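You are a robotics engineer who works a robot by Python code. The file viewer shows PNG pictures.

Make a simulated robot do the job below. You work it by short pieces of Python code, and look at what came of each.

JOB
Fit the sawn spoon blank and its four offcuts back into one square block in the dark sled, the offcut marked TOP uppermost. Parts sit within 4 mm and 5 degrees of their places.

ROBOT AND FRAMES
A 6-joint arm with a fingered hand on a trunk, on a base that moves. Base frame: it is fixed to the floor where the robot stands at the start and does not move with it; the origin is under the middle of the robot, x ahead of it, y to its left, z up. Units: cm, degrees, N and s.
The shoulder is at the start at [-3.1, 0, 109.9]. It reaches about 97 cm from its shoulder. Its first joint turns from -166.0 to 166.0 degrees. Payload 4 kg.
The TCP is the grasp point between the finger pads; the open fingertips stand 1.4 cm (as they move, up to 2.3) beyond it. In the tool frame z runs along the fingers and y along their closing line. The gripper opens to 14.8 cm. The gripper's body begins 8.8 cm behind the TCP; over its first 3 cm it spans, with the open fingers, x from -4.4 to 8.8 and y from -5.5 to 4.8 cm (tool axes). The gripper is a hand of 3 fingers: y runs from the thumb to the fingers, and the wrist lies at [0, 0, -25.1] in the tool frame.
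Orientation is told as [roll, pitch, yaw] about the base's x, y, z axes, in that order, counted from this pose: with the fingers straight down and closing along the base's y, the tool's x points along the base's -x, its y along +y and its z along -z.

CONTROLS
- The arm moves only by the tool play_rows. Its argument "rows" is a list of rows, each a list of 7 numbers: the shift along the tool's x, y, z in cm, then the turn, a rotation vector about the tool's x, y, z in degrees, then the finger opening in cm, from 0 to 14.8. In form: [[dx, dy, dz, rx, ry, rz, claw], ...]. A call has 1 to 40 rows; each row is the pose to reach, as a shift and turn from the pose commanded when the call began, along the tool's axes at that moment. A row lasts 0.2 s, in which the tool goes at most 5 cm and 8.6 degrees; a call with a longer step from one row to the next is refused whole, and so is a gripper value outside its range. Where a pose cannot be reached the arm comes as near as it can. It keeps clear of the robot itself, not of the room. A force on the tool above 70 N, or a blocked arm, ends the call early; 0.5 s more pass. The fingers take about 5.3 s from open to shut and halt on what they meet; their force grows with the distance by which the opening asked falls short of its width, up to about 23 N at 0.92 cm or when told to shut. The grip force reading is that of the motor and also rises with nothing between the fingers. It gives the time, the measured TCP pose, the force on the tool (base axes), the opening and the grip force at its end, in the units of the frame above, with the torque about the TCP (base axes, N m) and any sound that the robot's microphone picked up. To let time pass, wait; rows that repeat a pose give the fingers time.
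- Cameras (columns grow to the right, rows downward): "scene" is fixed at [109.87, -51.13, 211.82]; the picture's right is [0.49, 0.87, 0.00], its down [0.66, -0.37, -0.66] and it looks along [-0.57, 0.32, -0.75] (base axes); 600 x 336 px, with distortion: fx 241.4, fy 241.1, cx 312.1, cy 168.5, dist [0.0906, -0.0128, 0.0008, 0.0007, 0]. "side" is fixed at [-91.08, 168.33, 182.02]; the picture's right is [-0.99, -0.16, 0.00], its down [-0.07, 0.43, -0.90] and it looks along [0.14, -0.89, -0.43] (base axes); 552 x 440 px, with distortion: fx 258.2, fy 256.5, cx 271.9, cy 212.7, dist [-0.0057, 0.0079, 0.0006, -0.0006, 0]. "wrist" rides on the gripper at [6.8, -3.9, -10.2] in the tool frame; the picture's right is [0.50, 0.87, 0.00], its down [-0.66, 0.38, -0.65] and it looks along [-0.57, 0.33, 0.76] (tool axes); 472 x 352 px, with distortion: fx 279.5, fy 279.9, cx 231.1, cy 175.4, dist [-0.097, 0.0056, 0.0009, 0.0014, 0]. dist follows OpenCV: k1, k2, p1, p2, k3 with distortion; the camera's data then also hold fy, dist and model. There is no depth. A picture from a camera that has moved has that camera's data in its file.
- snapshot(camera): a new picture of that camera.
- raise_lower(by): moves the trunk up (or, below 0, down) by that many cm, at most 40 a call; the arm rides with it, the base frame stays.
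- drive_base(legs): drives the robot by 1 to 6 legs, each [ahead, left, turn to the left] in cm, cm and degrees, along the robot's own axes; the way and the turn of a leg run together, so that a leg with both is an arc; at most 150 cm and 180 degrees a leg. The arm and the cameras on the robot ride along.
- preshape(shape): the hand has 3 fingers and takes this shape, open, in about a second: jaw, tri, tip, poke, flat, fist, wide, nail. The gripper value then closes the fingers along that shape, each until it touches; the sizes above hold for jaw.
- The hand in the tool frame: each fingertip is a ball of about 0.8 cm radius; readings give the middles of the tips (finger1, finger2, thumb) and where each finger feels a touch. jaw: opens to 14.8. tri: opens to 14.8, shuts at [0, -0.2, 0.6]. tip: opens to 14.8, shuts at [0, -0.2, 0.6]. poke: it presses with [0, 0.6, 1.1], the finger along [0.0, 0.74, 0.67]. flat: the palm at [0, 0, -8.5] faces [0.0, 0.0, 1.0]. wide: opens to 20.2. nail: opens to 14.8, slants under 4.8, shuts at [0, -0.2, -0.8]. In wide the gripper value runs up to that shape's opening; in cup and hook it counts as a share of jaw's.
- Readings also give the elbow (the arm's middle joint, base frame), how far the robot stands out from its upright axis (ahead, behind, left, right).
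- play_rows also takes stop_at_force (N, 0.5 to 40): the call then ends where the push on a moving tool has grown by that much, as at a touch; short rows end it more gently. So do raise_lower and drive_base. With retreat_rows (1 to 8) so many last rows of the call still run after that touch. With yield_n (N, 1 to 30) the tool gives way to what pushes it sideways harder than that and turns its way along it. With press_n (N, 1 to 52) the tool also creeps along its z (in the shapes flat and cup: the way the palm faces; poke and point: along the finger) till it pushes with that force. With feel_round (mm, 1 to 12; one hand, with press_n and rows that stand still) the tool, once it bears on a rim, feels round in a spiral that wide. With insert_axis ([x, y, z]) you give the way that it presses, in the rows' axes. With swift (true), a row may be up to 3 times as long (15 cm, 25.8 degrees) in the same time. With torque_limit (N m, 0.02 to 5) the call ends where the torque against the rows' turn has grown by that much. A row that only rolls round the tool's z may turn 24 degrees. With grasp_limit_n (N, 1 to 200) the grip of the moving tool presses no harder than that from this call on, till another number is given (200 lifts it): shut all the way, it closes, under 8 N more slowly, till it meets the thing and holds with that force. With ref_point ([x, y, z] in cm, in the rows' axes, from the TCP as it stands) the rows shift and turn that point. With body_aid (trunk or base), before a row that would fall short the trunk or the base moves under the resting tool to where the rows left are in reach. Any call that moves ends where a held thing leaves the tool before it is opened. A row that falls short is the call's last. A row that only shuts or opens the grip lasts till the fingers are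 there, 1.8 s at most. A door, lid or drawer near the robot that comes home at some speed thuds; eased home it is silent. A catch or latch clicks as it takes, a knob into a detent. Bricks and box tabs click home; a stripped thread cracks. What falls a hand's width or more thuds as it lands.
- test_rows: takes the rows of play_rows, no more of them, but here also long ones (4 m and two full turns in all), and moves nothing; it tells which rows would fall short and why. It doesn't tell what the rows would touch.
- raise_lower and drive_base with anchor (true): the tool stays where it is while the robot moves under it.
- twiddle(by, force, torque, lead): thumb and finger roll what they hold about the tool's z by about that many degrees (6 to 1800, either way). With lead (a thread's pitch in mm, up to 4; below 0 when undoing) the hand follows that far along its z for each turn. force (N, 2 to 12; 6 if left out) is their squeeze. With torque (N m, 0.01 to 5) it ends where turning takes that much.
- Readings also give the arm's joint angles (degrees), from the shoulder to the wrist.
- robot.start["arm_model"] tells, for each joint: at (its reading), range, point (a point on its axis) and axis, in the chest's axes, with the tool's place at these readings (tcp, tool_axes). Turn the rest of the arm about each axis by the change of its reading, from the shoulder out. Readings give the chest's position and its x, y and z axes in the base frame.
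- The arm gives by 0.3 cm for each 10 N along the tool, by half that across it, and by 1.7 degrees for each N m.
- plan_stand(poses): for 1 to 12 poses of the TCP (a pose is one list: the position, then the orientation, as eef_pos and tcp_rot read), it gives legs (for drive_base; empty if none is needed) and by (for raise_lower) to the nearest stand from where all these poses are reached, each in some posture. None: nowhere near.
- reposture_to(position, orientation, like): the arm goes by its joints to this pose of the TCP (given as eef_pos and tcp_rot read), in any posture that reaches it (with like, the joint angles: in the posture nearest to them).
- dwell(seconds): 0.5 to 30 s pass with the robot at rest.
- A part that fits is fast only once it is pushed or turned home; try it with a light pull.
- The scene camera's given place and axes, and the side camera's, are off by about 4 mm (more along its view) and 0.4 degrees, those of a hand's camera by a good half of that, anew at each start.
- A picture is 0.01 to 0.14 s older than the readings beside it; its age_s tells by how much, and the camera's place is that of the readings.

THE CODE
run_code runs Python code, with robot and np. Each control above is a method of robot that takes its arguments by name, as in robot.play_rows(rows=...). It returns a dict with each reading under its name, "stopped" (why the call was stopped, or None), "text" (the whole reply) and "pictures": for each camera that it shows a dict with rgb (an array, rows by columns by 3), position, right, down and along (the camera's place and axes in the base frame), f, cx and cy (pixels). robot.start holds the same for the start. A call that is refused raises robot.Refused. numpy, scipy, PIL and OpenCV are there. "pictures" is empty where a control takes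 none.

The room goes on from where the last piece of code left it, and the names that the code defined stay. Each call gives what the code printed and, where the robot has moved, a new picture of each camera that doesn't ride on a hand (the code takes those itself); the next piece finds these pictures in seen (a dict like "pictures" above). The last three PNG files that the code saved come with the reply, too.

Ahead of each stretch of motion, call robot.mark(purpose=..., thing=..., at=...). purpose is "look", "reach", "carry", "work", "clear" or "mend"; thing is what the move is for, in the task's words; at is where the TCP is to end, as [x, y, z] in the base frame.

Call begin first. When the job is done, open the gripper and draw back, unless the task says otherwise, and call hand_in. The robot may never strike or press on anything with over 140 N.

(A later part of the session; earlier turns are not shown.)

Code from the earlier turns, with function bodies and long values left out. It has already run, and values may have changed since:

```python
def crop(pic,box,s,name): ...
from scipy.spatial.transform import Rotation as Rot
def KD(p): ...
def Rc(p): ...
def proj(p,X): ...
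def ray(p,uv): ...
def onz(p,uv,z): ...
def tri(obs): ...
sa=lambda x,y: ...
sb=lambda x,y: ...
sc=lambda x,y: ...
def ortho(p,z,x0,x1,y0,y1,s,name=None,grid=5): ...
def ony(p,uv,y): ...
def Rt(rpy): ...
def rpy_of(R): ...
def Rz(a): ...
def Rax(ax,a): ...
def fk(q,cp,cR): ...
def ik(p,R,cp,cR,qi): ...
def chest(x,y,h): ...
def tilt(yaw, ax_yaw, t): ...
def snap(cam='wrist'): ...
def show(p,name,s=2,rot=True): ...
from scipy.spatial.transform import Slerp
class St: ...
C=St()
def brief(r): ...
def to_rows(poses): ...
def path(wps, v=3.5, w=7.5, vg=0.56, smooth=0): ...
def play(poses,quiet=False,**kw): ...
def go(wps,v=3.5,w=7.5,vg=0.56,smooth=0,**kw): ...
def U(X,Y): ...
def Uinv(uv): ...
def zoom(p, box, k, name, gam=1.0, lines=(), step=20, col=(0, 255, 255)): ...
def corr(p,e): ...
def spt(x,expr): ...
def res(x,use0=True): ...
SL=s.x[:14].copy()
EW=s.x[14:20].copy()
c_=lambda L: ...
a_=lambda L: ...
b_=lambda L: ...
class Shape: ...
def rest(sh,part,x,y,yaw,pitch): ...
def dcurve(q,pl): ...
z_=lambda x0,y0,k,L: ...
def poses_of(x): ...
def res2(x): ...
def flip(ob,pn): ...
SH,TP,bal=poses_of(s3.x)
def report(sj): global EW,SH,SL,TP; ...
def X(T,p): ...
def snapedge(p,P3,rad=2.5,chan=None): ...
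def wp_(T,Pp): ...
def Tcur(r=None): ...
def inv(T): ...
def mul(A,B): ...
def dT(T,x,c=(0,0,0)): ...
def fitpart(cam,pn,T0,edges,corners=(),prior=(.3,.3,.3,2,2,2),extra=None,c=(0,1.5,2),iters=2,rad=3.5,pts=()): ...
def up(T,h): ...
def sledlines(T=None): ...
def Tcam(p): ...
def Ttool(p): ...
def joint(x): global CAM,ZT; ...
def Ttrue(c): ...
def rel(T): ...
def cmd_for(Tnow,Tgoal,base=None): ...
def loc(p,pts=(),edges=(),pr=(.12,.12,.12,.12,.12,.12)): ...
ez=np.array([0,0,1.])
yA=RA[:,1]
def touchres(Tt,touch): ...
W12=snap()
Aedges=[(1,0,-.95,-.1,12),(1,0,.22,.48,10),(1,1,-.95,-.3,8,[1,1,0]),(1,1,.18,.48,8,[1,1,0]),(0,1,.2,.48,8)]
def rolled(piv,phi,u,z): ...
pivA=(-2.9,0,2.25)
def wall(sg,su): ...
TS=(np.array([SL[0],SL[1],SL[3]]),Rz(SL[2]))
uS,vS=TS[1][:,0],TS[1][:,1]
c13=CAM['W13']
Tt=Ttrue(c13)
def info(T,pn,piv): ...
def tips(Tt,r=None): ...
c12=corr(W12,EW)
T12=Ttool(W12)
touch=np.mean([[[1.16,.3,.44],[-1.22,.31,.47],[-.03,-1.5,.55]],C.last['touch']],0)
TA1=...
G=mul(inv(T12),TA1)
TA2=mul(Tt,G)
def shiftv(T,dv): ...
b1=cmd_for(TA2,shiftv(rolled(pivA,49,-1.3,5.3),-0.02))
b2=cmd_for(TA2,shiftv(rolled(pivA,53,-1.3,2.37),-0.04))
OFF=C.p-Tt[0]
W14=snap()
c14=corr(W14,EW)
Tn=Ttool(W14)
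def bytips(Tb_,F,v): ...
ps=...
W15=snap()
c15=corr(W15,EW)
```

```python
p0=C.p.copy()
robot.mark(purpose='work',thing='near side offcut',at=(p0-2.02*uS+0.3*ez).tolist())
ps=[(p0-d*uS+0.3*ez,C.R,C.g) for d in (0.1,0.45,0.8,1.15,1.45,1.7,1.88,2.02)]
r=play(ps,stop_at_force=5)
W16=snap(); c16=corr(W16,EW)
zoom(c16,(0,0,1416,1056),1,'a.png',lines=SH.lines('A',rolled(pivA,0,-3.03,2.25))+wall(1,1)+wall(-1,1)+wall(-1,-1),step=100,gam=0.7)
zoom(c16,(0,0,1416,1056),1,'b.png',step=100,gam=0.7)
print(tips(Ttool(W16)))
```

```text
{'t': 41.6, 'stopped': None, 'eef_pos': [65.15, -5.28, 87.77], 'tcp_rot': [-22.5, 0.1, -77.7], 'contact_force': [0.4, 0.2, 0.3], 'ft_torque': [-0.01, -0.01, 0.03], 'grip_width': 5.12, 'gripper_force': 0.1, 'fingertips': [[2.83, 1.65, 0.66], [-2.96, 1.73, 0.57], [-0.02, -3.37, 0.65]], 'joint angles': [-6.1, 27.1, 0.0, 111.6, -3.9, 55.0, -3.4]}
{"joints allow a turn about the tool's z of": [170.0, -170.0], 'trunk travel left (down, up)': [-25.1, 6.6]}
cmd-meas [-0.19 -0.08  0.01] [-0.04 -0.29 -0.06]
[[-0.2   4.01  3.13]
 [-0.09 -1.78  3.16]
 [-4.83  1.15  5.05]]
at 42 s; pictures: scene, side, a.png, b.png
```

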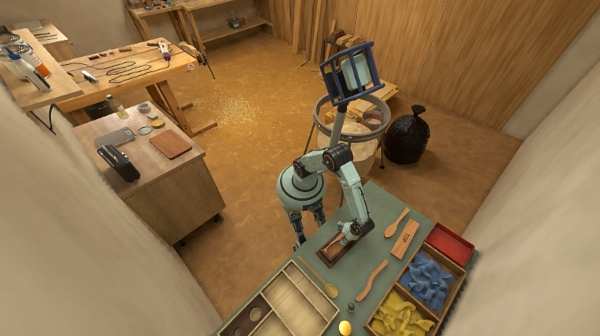

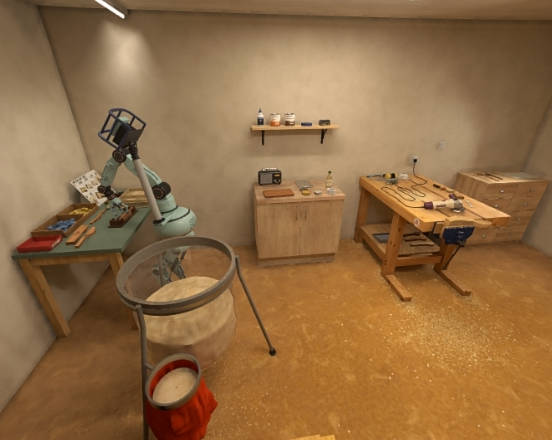

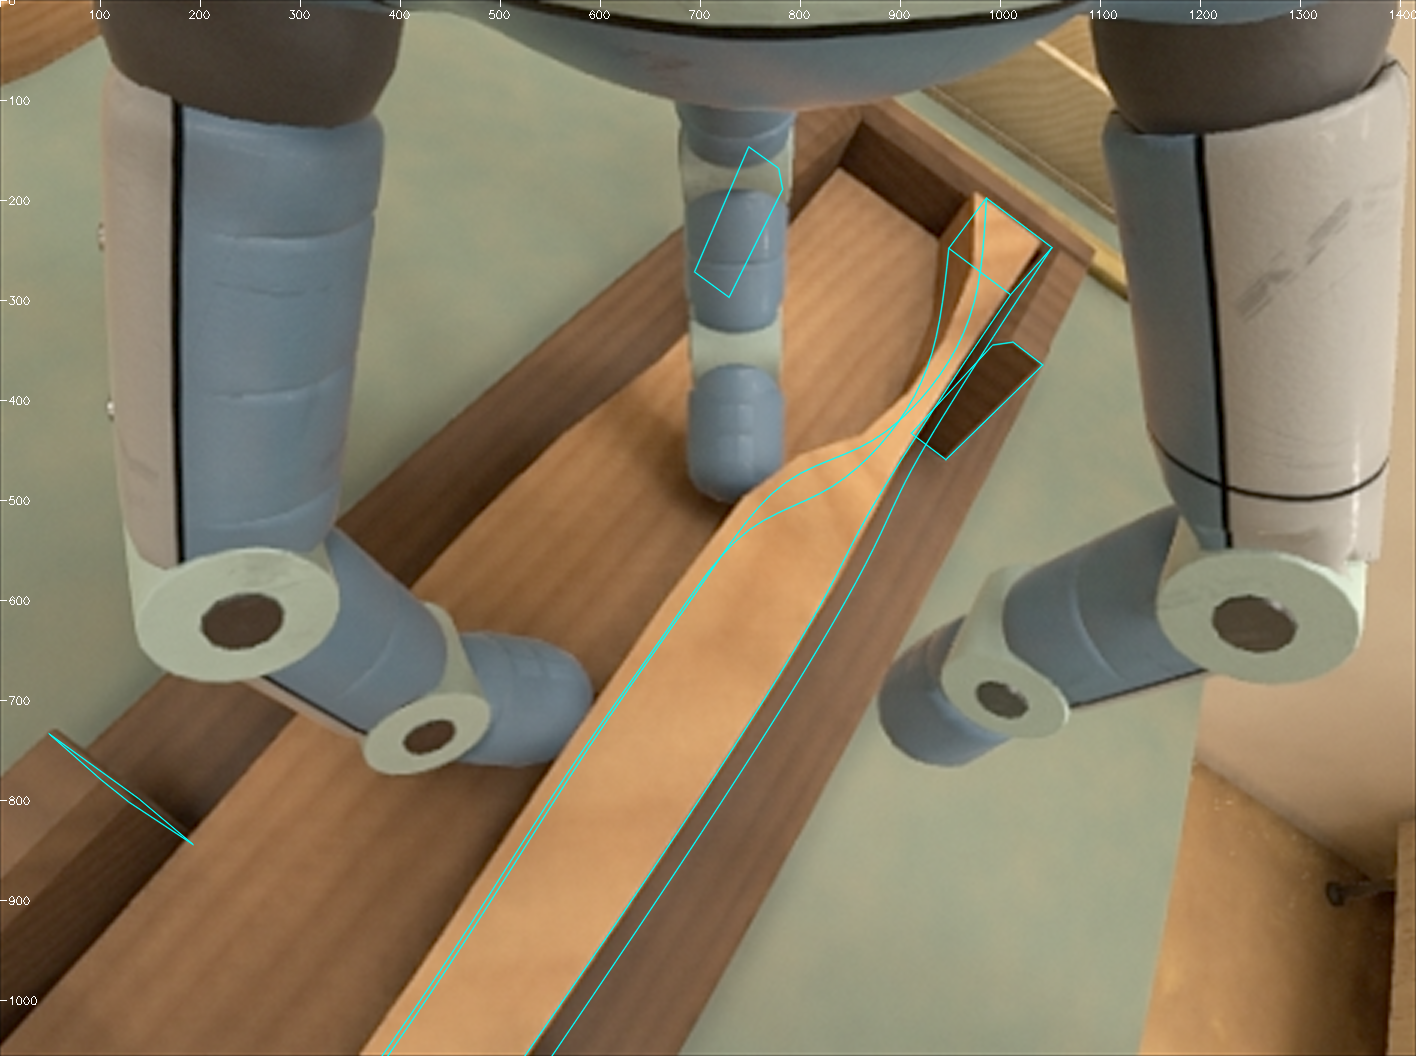

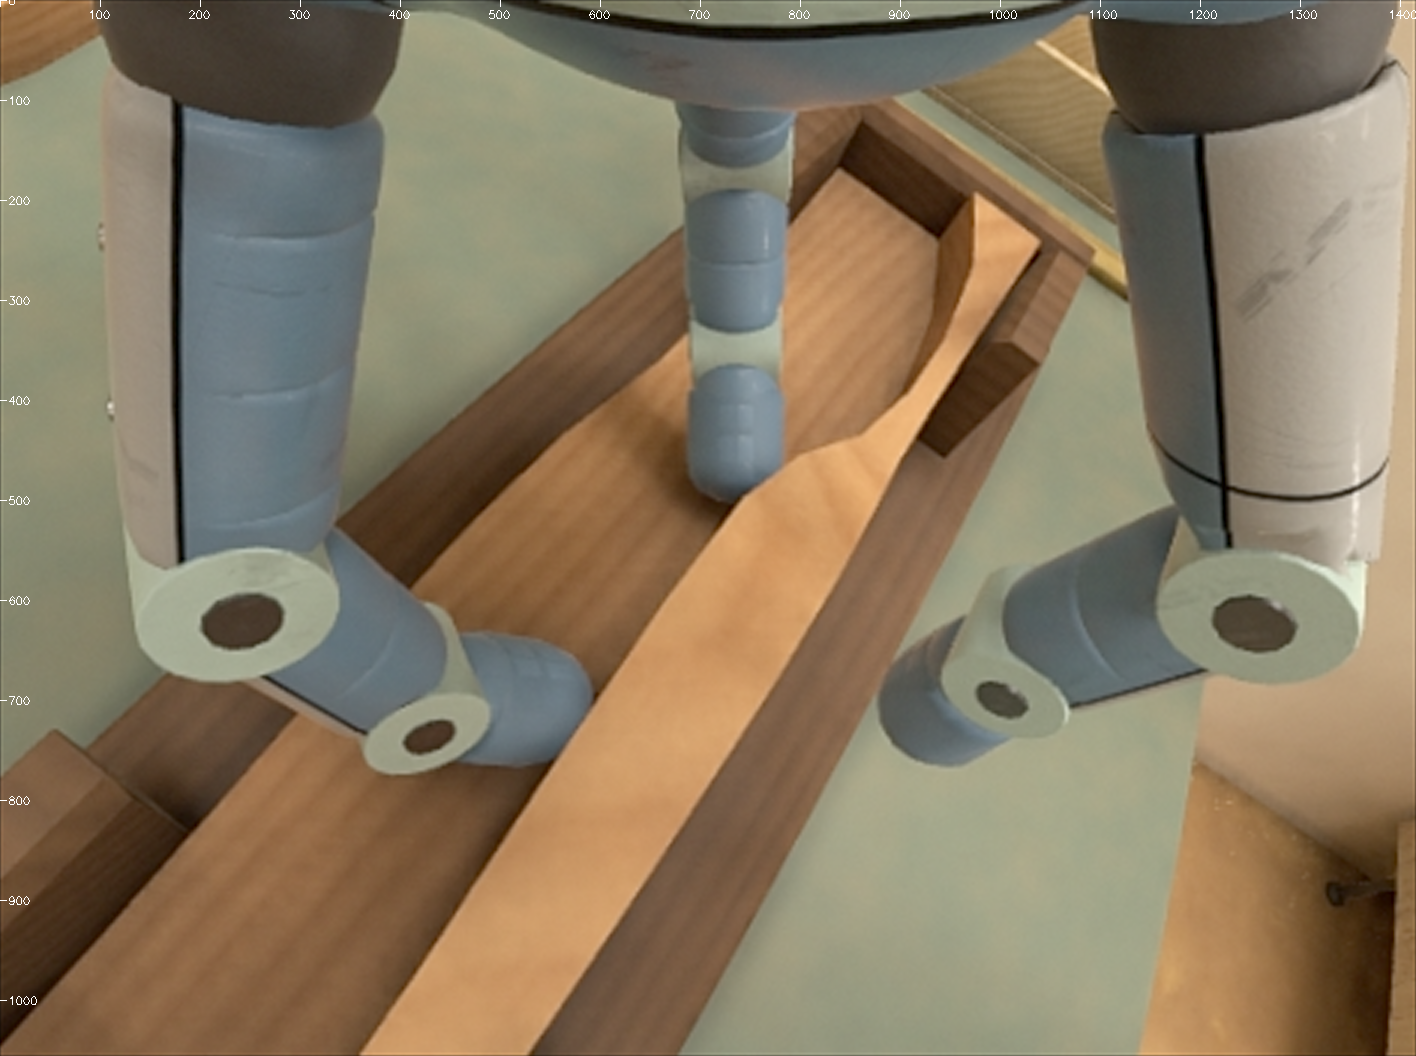

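```python
c16=loc(W16,[('o,c,H',53,728),('-o,-c,0',944,458),('-o,-c,H',1041,362),('a,-b,H-hc',862,122),('-o,-p,H',1097,251)],[('-A,-4,0','-A,7,0',8),('A,-8,0','A,-1,0',6)])
Aup=[(1,1,.0,.5,10,None),(0,1,-.3,.5,12,None)]
TAs=fitpart(c16,'A',rolled(pivA,0,-2.72,2.25),Aup,[(1,1,-1,(975,192)),(0,1,-1,(1042,242))],prior=(.3,.2,.05,.2,.5,1),c=(-2,0,2.2))
print(rel(TAs))
d=float(np.clip(rel(TAs)[0][0]+0.13,0.1,0.4))+0.03
r=play([(C.p-d*0.6*uS,C.R,C.g),(C.p-d*uS,C.R,C.g)],stop_at_force=5)
W17=snap(); c17=corr(W17,EW)
zoom(c17,(0,0,1416,1056),1,'a.png',lines=SH.lines('A',rolled(pivA,0,-3.03,2.25))+wall(1,1)+wall(-1,1)+wall(-1,-1),step=100,gam=0.7)
zoom(c17,(800,90,1120,480),3,'b.png',gam=0.6)
print(tips(Ttool(W17)))
```

```text
loc [-0.04 -0.03 -0.11  0.03 -0.1   0.05] rms 0.68
fit [-0.06  0.08  0.02 -0.03  0.08  0.17] sd [0.01 0.09 0.04 0.19 0.45 0.08] rms 0.35
(array([0.12, 0.09, 0.02]), array([-0.03,  0.08,  0.17]))
{'t': 42.3, 'stopped': None, 'eef_pos': [64.91, -5.33, 87.81], 'tcp_rot': [-22.5, 0.1, -77.7], 'contact_force': [1.4, 1.4, -0.5], 'ft_torque': [0.01, -0.02, -0.03], 'grip_width': 5.12, 'gripper_force': 0.2, 'fingertips': [[2.88, 1.72, 0.55], [-2.96, 1.73, 0.57], [-0.02, -3.37, 0.65]], 'joint angles': [-6.0, 26.8, 0.0, 112.2, -3.9, 54.6, -3.4]}
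{'touch': [[2.9, 1.3, 1.32], [-2.86, 0.97, 0.9], None], "joints allow a turn about the tool's z of": [170.0, -170.0], 'trunk travel left (down, up)': [-25.1, 6.6]}
cmd-meas [-0.22 -0.09 -0.03] [-0.04 -0.29 -0.06]
[[-0.39  4.26  3.14]
 [-0.38 -1.58  3.1 ]
 [-5.13  1.35  4.98]]
at 42 s; pictures: scene, side, a.png, b.png
```

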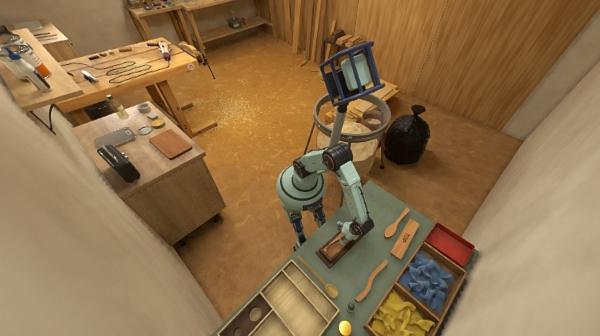

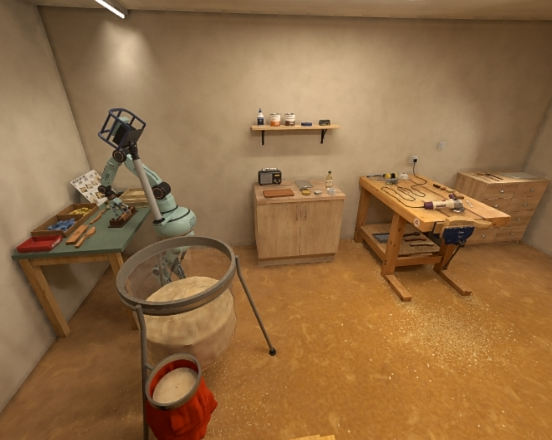

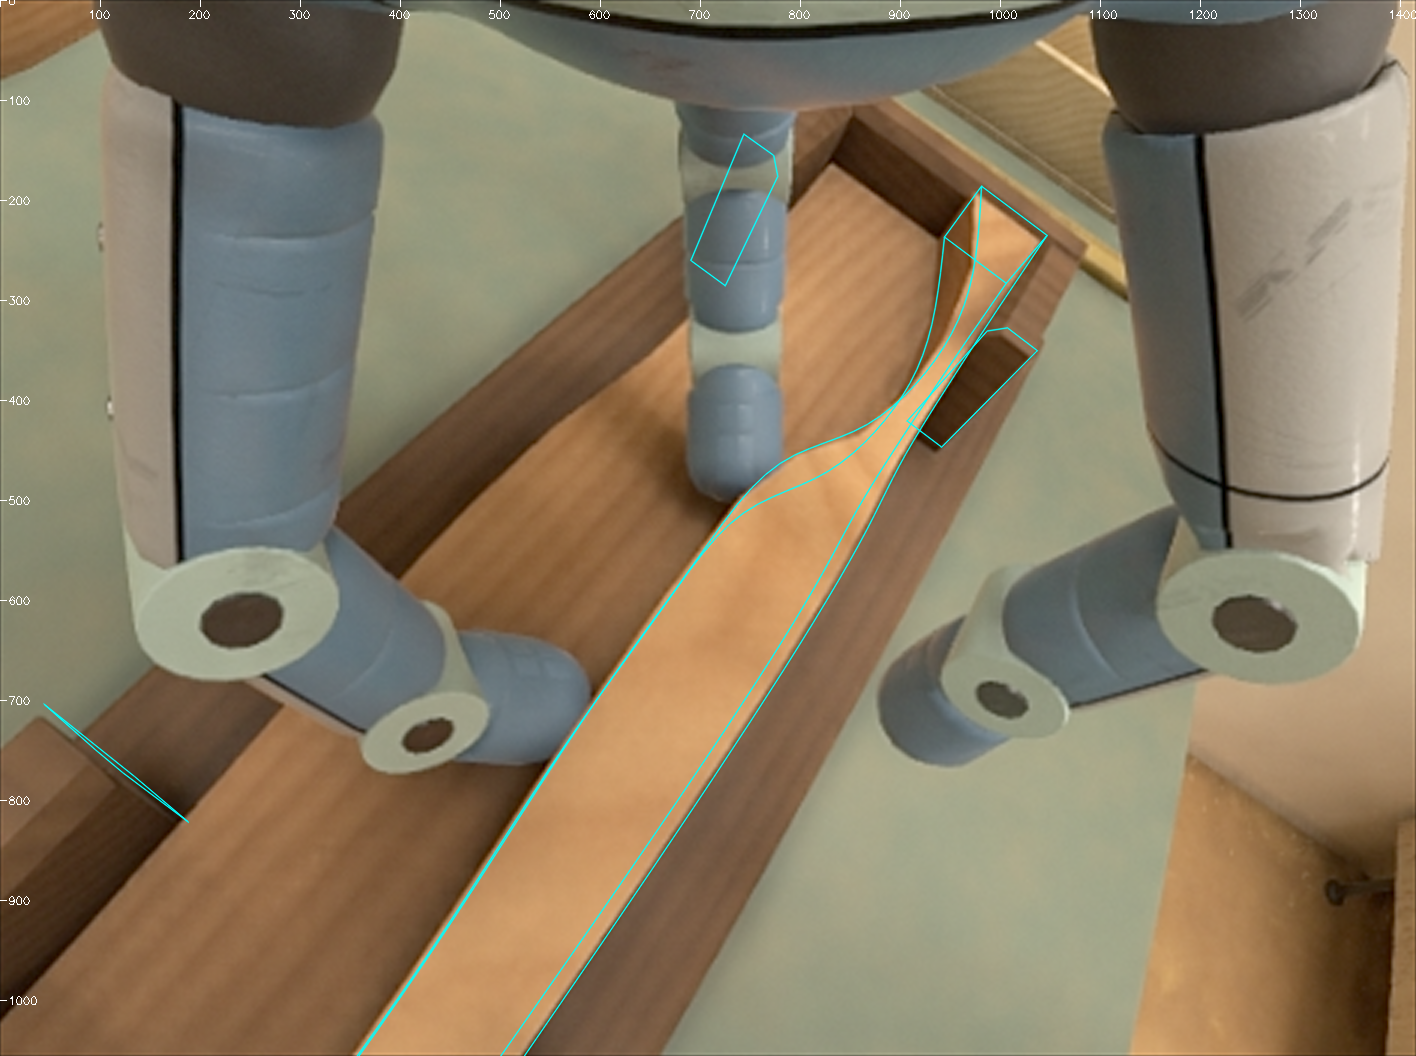

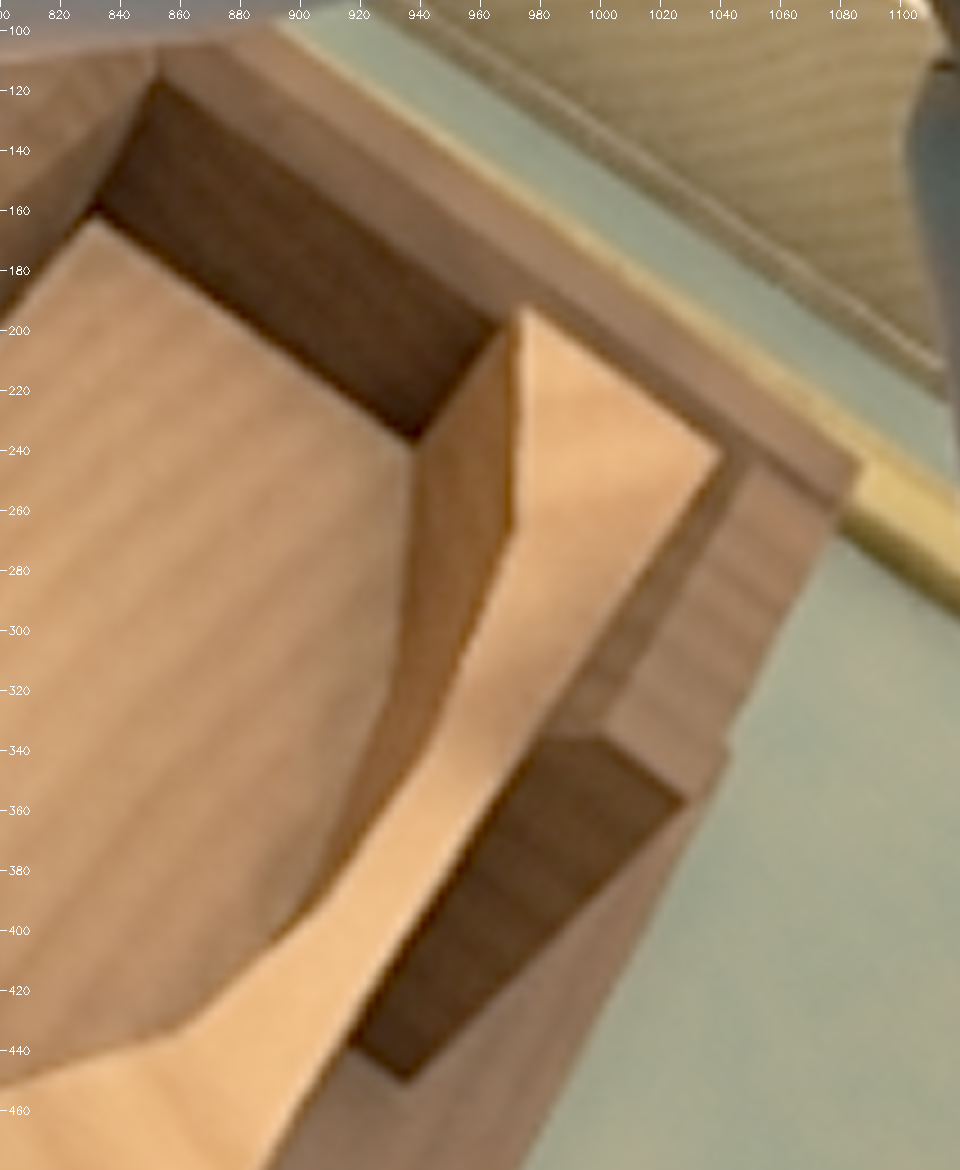

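```python
C.p=C.p+np.array([0.15,0.08,0.02])
robot.mark(purpose='clear',thing='near side offcut',at=(C.p+1.5*uS+3.5*ez).tolist())
p0=C.p.copy(); R0_=C.R.copy()
r=play([(p0+0.5*uS+0.15*ez,C.R,C.g),(p0+0.9*uS+1.5*ez,C.R,C.g),(p0+1.5*uS+3.5*ez,C.R,C.g)],quiet=True)
W18=snap()
gB=X(TP['B'],[2.8,1.25,2.55]); RB=Rt([0,0,-90+18.8]); print(gB)
robot.mark(purpose='reach',thing='far side offcut',at=gB.tolist())
r=go([(np.array([80,-4,91.5]),Slerp([0,1],Rot.from_matrix([C.R,RB]))(0.6).as_matrix(),5.8),(gB+4.5*ez+0.3*RB[:,1],RB,6.0)],v=3,smooth=2)
W19=snap()
zoom(corr(W18,EW),(0,0,1416,1056),1,'a.png',lines=SH.lines('A',rolled(pivA,0,-3.03,2.25))+wall(1,1)+wall(-1,1)+wall(-1,-1),step=100,gam=0.7)
zoom(corr(W19,EW),(0,0,1416,1056),1,'b.png',lines=SH.lines('B',TP['B']),step=100)
zoom(corr(W19,EW),(900,290,1080,450),5,'c.png',step=10)
```

```text
cmd-meas [0.02 0.06 0.  ] [-0.06 -0.2   0.04]
[89.5  -3.75 84.1 ]
{'t': 45.5, 'stopped': None, 'eef_pos': [89.86, -3.69, 88.55], 'tcp_rot': [-0.2, 0.2, -71.3], 'contact_force': [-0.1, 0.0, -0.2], 'ft_torque': [0.01, 0.01, -0.01], 'grip_width': 5.78, 'gripper_force': 0.1, 'fingertips': [[3.22, 1.82, 0.52], [-3.27, 1.79, 0.54], [-0.02, -3.88, 0.64]], 'joint angles': [-4.1, 42.6, 0.0, 73.6, -0.5, 55.3, -14.4]}
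{"joints allow a turn about the tool's z of": [180.0, -150.0], 'trunk travel left (down, up)': [-25.1, 6.6]}
cmd-meas [-0.08  0.04  0.05] [-0.13 -0.25  0.1 ]
at 45 s; pictures: scene, side, a.png, b.png, c.png
```

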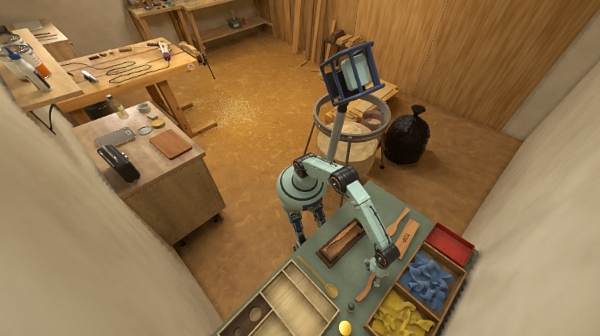

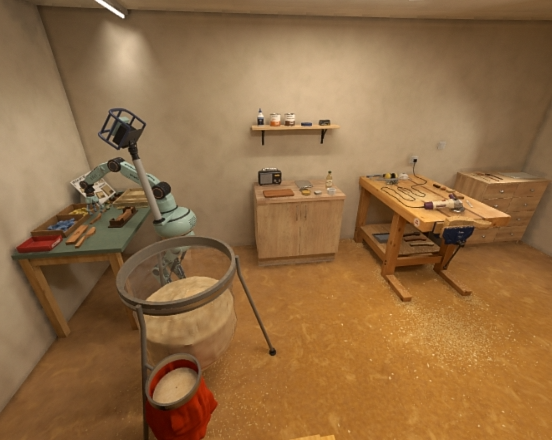

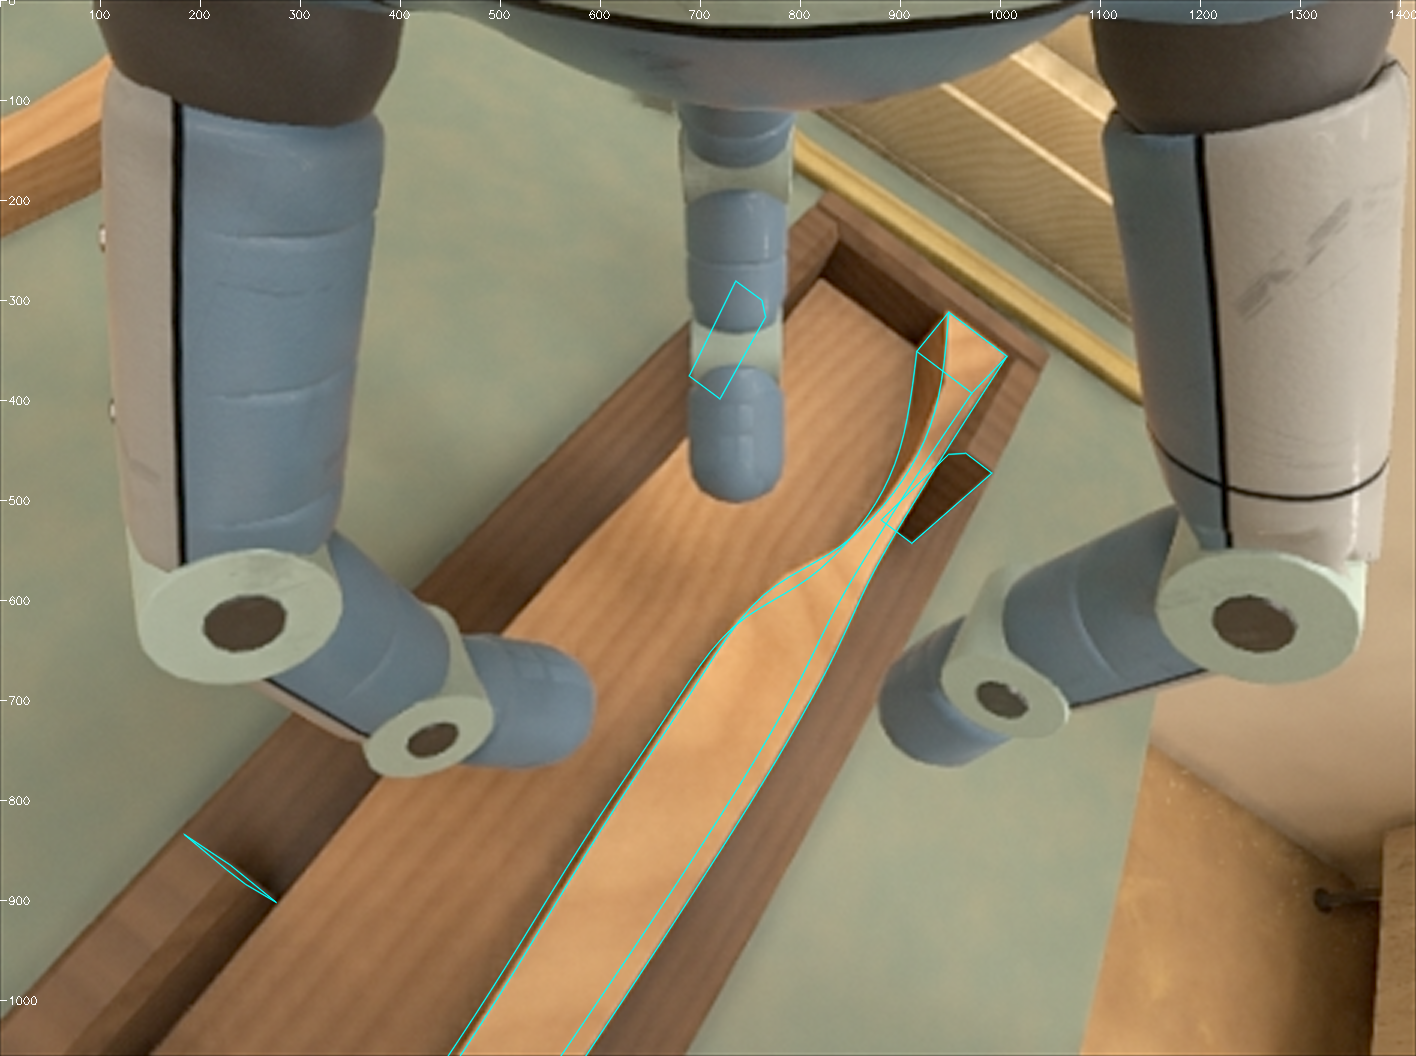

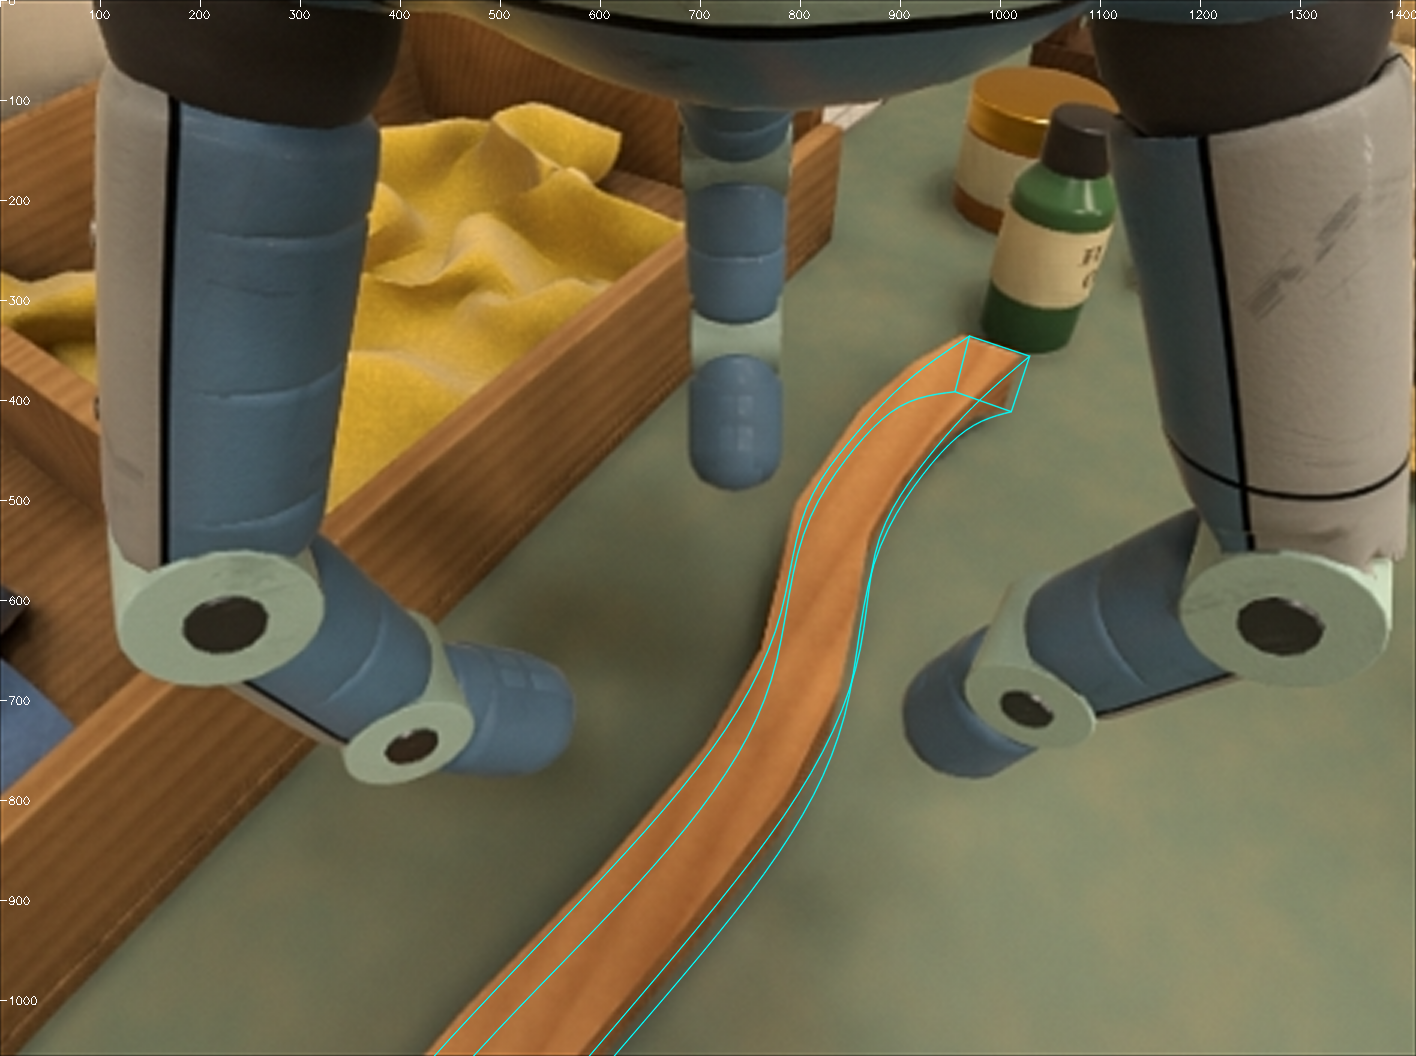

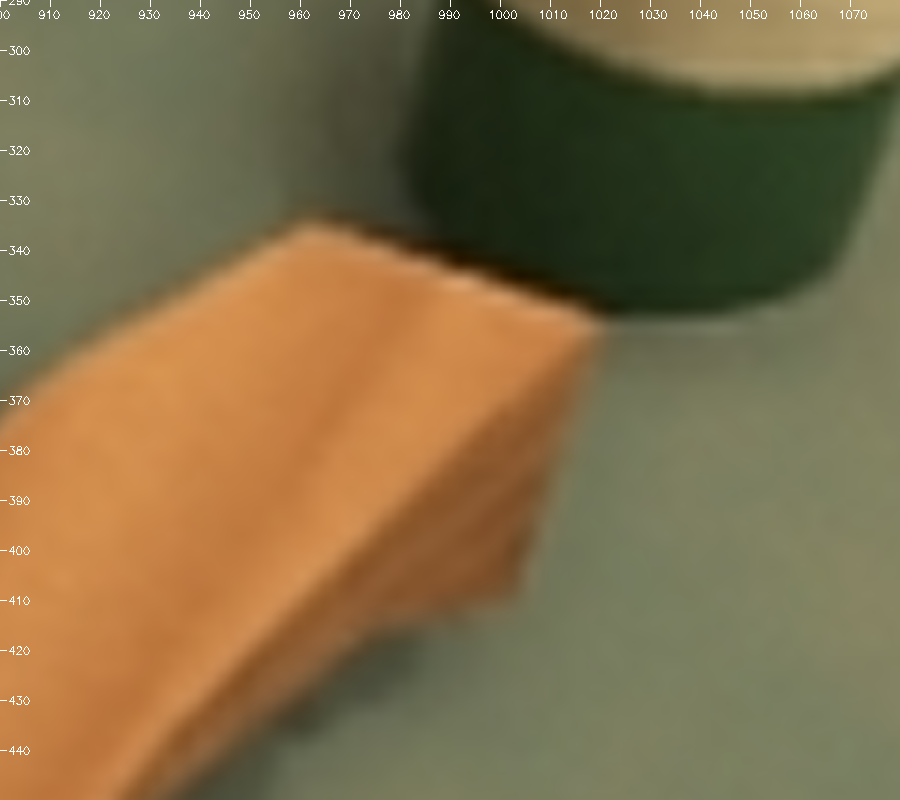

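```python
c19=corr(W19,EW)
TB=fitpart(c19,'B',(TP['B'][0]+0.2*RB[:,1],TP['B'][1]),[(1,0,-.95,.5,22),(0,1,.1,.45,8),(1,1,-.95,-.5,6,[1,1,0]),(1,1,.15,.5,8,[1,1,0])],[(1,0,-1,(962.5,333)),(1,1,-1,(1022,353)),(0,1,-1,(1003.5,410))],prior=(.1,.2,.2,1,.3,.2),c=(2,1.3,3.2))
gB=X(TB,[2.8,1.25,2.57]); print(gB,Ttool(W19)[0],C.p)
gB=gB+(C.p-Ttool(W19)[0])*np.array([1,1,0]); gB[2]=84.05; print(gB)
yB=RB[:,1]
robot.mark(purpose='reach',thing='far side offcut',at=gB.tolist())
ps=[(gB+0.35*yB+h*ez,RB,g) for h,g in ((3,5.8),(1.5,5.5),(0.5,5.2),(0,5.0))]+[(gB+0.2*yB,RB,4.4),(gB+0.05*yB,RB,3.8),(gB,RB,3.4),(gB,RB,1.5)]
r=play(ps,grasp_limit_n=7)
W20=snap()
zoom(corr(W20,EW),(250,150,1150,1056),1.2,'a.png',lines=SH.lines('B',TB),step=100)
zoom(corr(W20,EW),(940,150,1100,300),6,'b.png',step=10)
pivB=(0.81,0,2.25)
def slot(T,uA=-0.13):
    Z=wp_(mul(inv(TS),T),np.concatenate([SH.edge('B',0,0)*(1-a)+SH.edge('B',0,1)*a for a in np.linspace(0,1,12)]+[SH.edge('B',1,0),SH.edge('B',1,1)]))
    t=np.clip(Z[:,1]/13,-1,1); m=Z[:,2]<SH.zb(t)+SH.th(t)
    gA_=Z[:,0]-(uA-SH.w(t)-0.05); w=(abs(Z[:,1])>8.5)&(Z[:,2]<4)
    f=lambda a:round(float(a.min()),2) if len(a) else None
    return dict(toA_tip=f(gA_[m&(t<-.5)]),toA_mid=f(gA_[m&(t>-.5)]),wall_bowl=f(3.03-Z[w&(t<0),0]),wall_handle=f(3.03-Z[w&(t>0),0]),floor=f(Z[:,2]-SH.zb(t)))
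for phi,h in ((55,0),(50,0),(46,0),(42,.13),(38,.25),(30,.5),(30,0),(15,0)): print(phi,slot(rolled(pivB,phi,0.5,2.25+h)))
```

```text
fit [-0.02  0.04 -0.01  0.11 -0.24  0.2 ] sd [0.06 0.06 0.01 0.09 0.29 0.2 ] rms 0.8
[89.66 -3.65 84.08] [89.67 -3.72 88.62] [89.78 -3.65 88.6 ]
[89.77 -3.58 84.05]
{'t': 48.5, 'stopped': None, 'eef_pos': [89.69, -3.72, 83.97], 'tcp_rot': [-0.1, 0.1, -71.3], 'contact_force': [0.3, -0.1, 0.1], 'ft_torque': [0.01, -0.02, 0.0], 'grip_width': 2.55, 'gripper_force': 7.4, 'fingertips': [[1.15, 0.95, 0.29], [-1.05, 0.93, 0.35], [0.04, -2.09, 0.49]], 'joint angles': [-4.1, 46.6, 0.0, 74.2, -0.6, 50.7, -14.3]}
{'touch': [[1.2, 0.15, 0.33], [-1.21, 0.36, 0.37], [-0.05, -1.67, 0.46]], "joints allow a turn about the tool's z of": [180.0, -150.0], 'trunk travel left (down, up)': [-25.1, 6.6]}
cmd-meas [0.08 0.14 0.08] [-0.06 -0.13  0.1 ]
55 {'toA_tip': -0.15, 'toA_mid': -0.12, 'wall_bowl': 0.47, 'wall_handle': 0.25, 'floor': -0.04}
50 {'toA_tip': -0.05, 'toA_mid': -0.02, 'wall_bowl': 0.38, 'wall_handle': 0.18, 'floor': -0.04}
46 {'toA_tip': 0.03, 'toA_mid': 0.06, 'wall_bowl': 0.32, 'wall_handle': 0.13, 'floor': -0.04}
42 {'toA_tip': 0.12, 'toA_mid': 0.15, 'wall_bowl': 0.28, 'wall_handle': 0.1, 'floor': 0.1}
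38 {'toA_tip': 0.21, 'toA_mid': 0.25, 'wall_bowl': 0.24, 'wall_handle': 0.08, 'floor': 0.22}
30 {'toA_tip': 0.59, 'toA_mid': 0.63, 'wall_bowl': 0.2, 'wall_handle': 0.06, 'floor': 0.48}
30 {'toA_tip': 0.42, 'toA_mid': 0.46, 'wall_bowl': 0.2, 'wall_handle': 0.06, 'floor': -0.02}
15 {'toA_tip': 0.86, 'toA_mid': 0.9, 'wall_bowl': 0.24, 'wall_handle': 0.17, 'floor': -0.01}
at 49 s; pictures: scene, side, a.png, b.png
```

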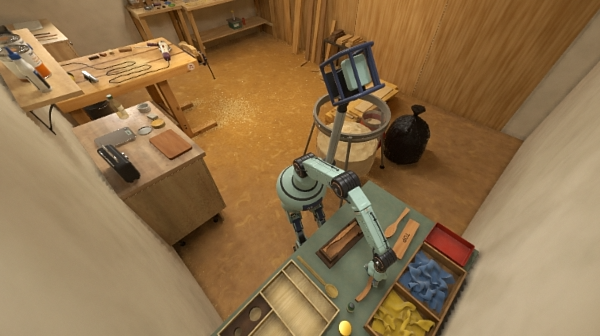

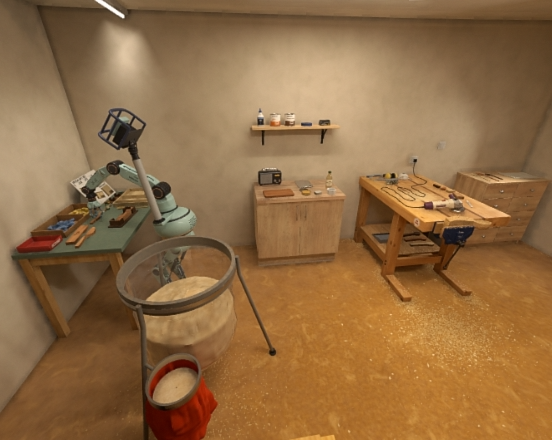

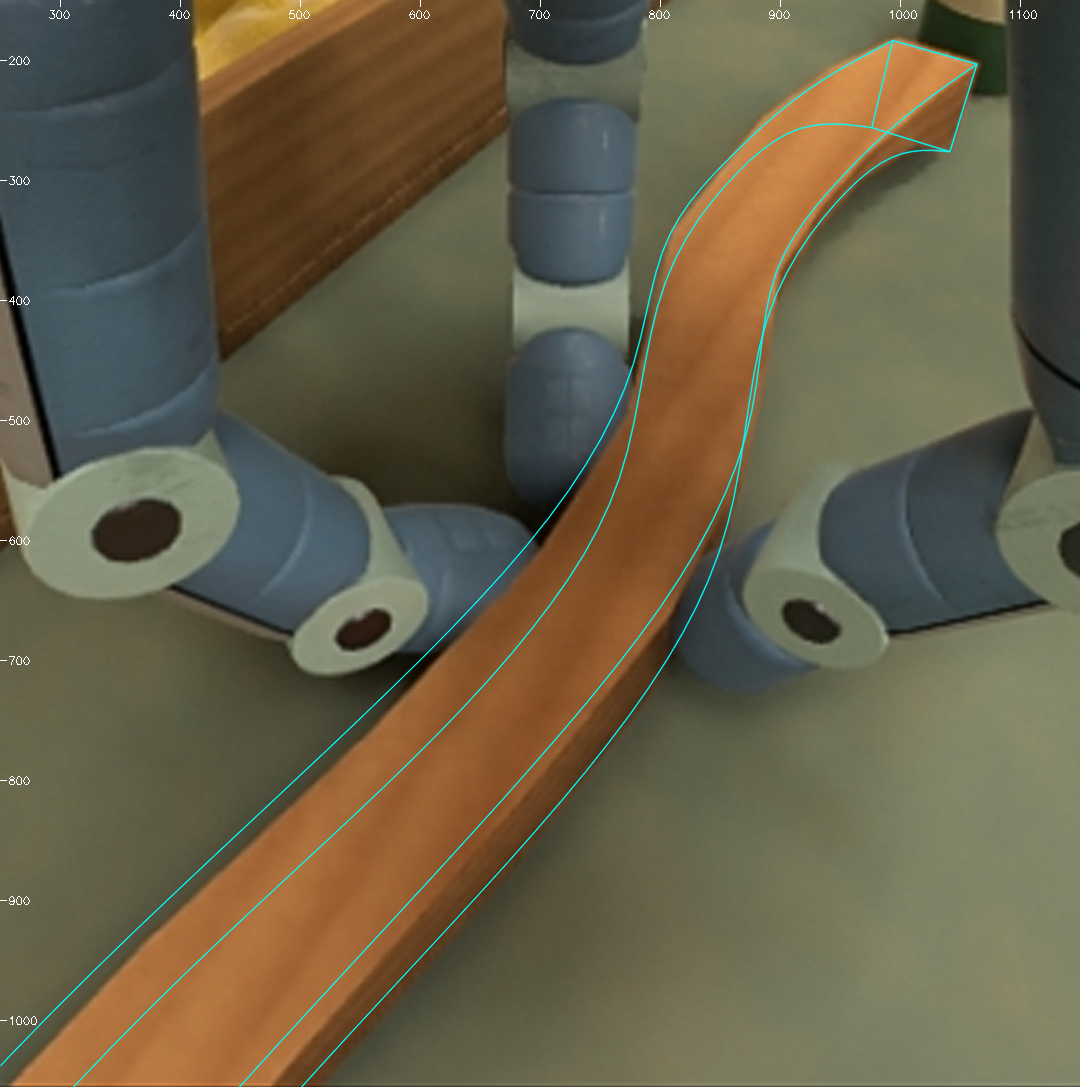

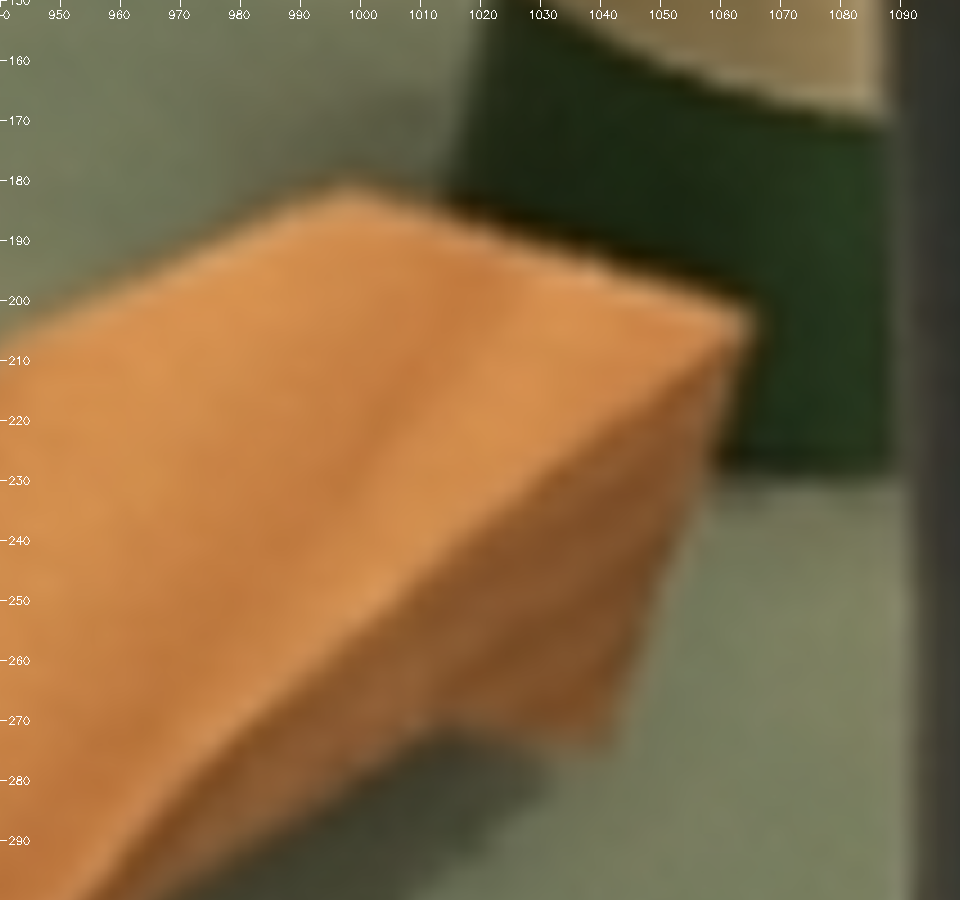

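```python
c20=corr(W20,EW); T20=Ttool(W20)
Bedges=[(1,0,-.95,-.15,12),(1,0,.22,.48,10),(1,1,-.95,-.55,5,[1,1,0]),(1,1,.18,.48,8,[1,1,0]),(0,1,.2,.48,8)]
T0=dT(TB,[0,0,0.12,0.5,0,0],(2,1.3,3.2))
TB1=fitpart(c20,'B',T0,Bedges,[(1,0,-1,(998.5,179.5)),(1,1,-1,(1067,201.5)),(0,1,-1,(1041.5,276))],prior=(.08,.12,.3,1.5,1.0,.3),extra=touchres(T20,C.last['touch']),c=(2,1.3,3.2),iters=3)
G=mul(inv(T20),TB1); print(wp_(inv(G),np.array(C.last['fingertips'])))
Th=mul(rolled(pivB,35,0.38,6.1),inv(G)); Tf=mul(rolled(pivB,35,0.38,2.6),inv(G)); print(Th[0],rpy_of(Th[1]))
robot.mark(purpose='carry',thing='far side offcut',at=Tf[0].tolist())
Rm=Slerp([0,1],Rot.from_matrix([RB,Th[1]]))([0.08,0.8]).as_matrix()
C0=C.p.copy()
ps=[(gB+0.7*ez,RB,1.5),(gB+2.2*ez,RB,1.5)]
C.p=ps[-1][0]
ps+=path([(gB+np.array([-5,0,7]),Rm[0],1.5),(Th[0]+np.array([2,0.3,1.8]),Rm[1],1.5),(Th[0],Th[1],1.5)],v=3,w=5,smooth=2)
C.p=C0
t=robot.test_rows(rows=to_rows(ps+[(Tf[0]+2*uS,Tf[1],1.5)]))['text']; print(t)
if t.startswith('every'):
    r=play(ps)
    W21=snap(); c21=corr(W21,EW)
    zoom(c21,(0,0,1416,1056),1,'a.png',lines=SH.lines('B',mul(Ttool(W21),G))+wall(1,1)+wall(-1,1)+wall(-1,-1),step=100,gam=0.7)
    zoom(c21,(780,130,1120,520),3,'b.png',gam=0.6)
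    zoom(c21,(0,680,300,980),3,'c.png',gam=0.6)
```

```text
fit [-0.05  0.02 -0.03 -0.28 -2.1   0.66] sd [0.04 0.05 0.01 0.1  0.38 0.19] rms 1.23
[[2.43 2.31 1.64]
 [2.31 0.11 1.68]
 [2.33 1.23 4.7 ]]
[68.16 -4.66 90.89] [-57.57   0.49 -79.31]
every row is in reach
fingertips at the last pose, as now bent (base frame): [[70.1, -3.1, 86.5], [70.4, -5.3, 86.4], [68.5, -4.6, 88.9]]
{'t': 51.9, 'stopped': None, 'eef_pos': [68.07, -4.6, 90.96], 'tcp_rot': [-57.5, 0.8, -79.6], 'contact_force': [-0.1, -0.7, -0.9], 'ft_torque': [0.0, -0.02, -0.02], 'grip_width': 2.45, 'gripper_force': 6.9, 'fingertips': [[0.98, 0.89, 0.37], [-1.04, 0.92, 0.25], [-0.01, -2.14, 0.59]], 'joint angles': [-6.7, 50.4, 0.0, 75.3, -3.5, 103.1, -2.7]}
{'touch': [[1.14, 0.19, 0.27], [-1.13, 0.31, 0.4], [0.04, -1.57, 0.5]], "joints allow a turn about the tool's z of": [170.0, -170.0], 'trunk travel left (down, up)': [-25.1, 6.6]}
cmd-meas [ 0.09 -0.06 -0.07] [-0.32  0.01  0.29]
at 52 s; pictures: scene, side, a.png, b.png, c.png
```

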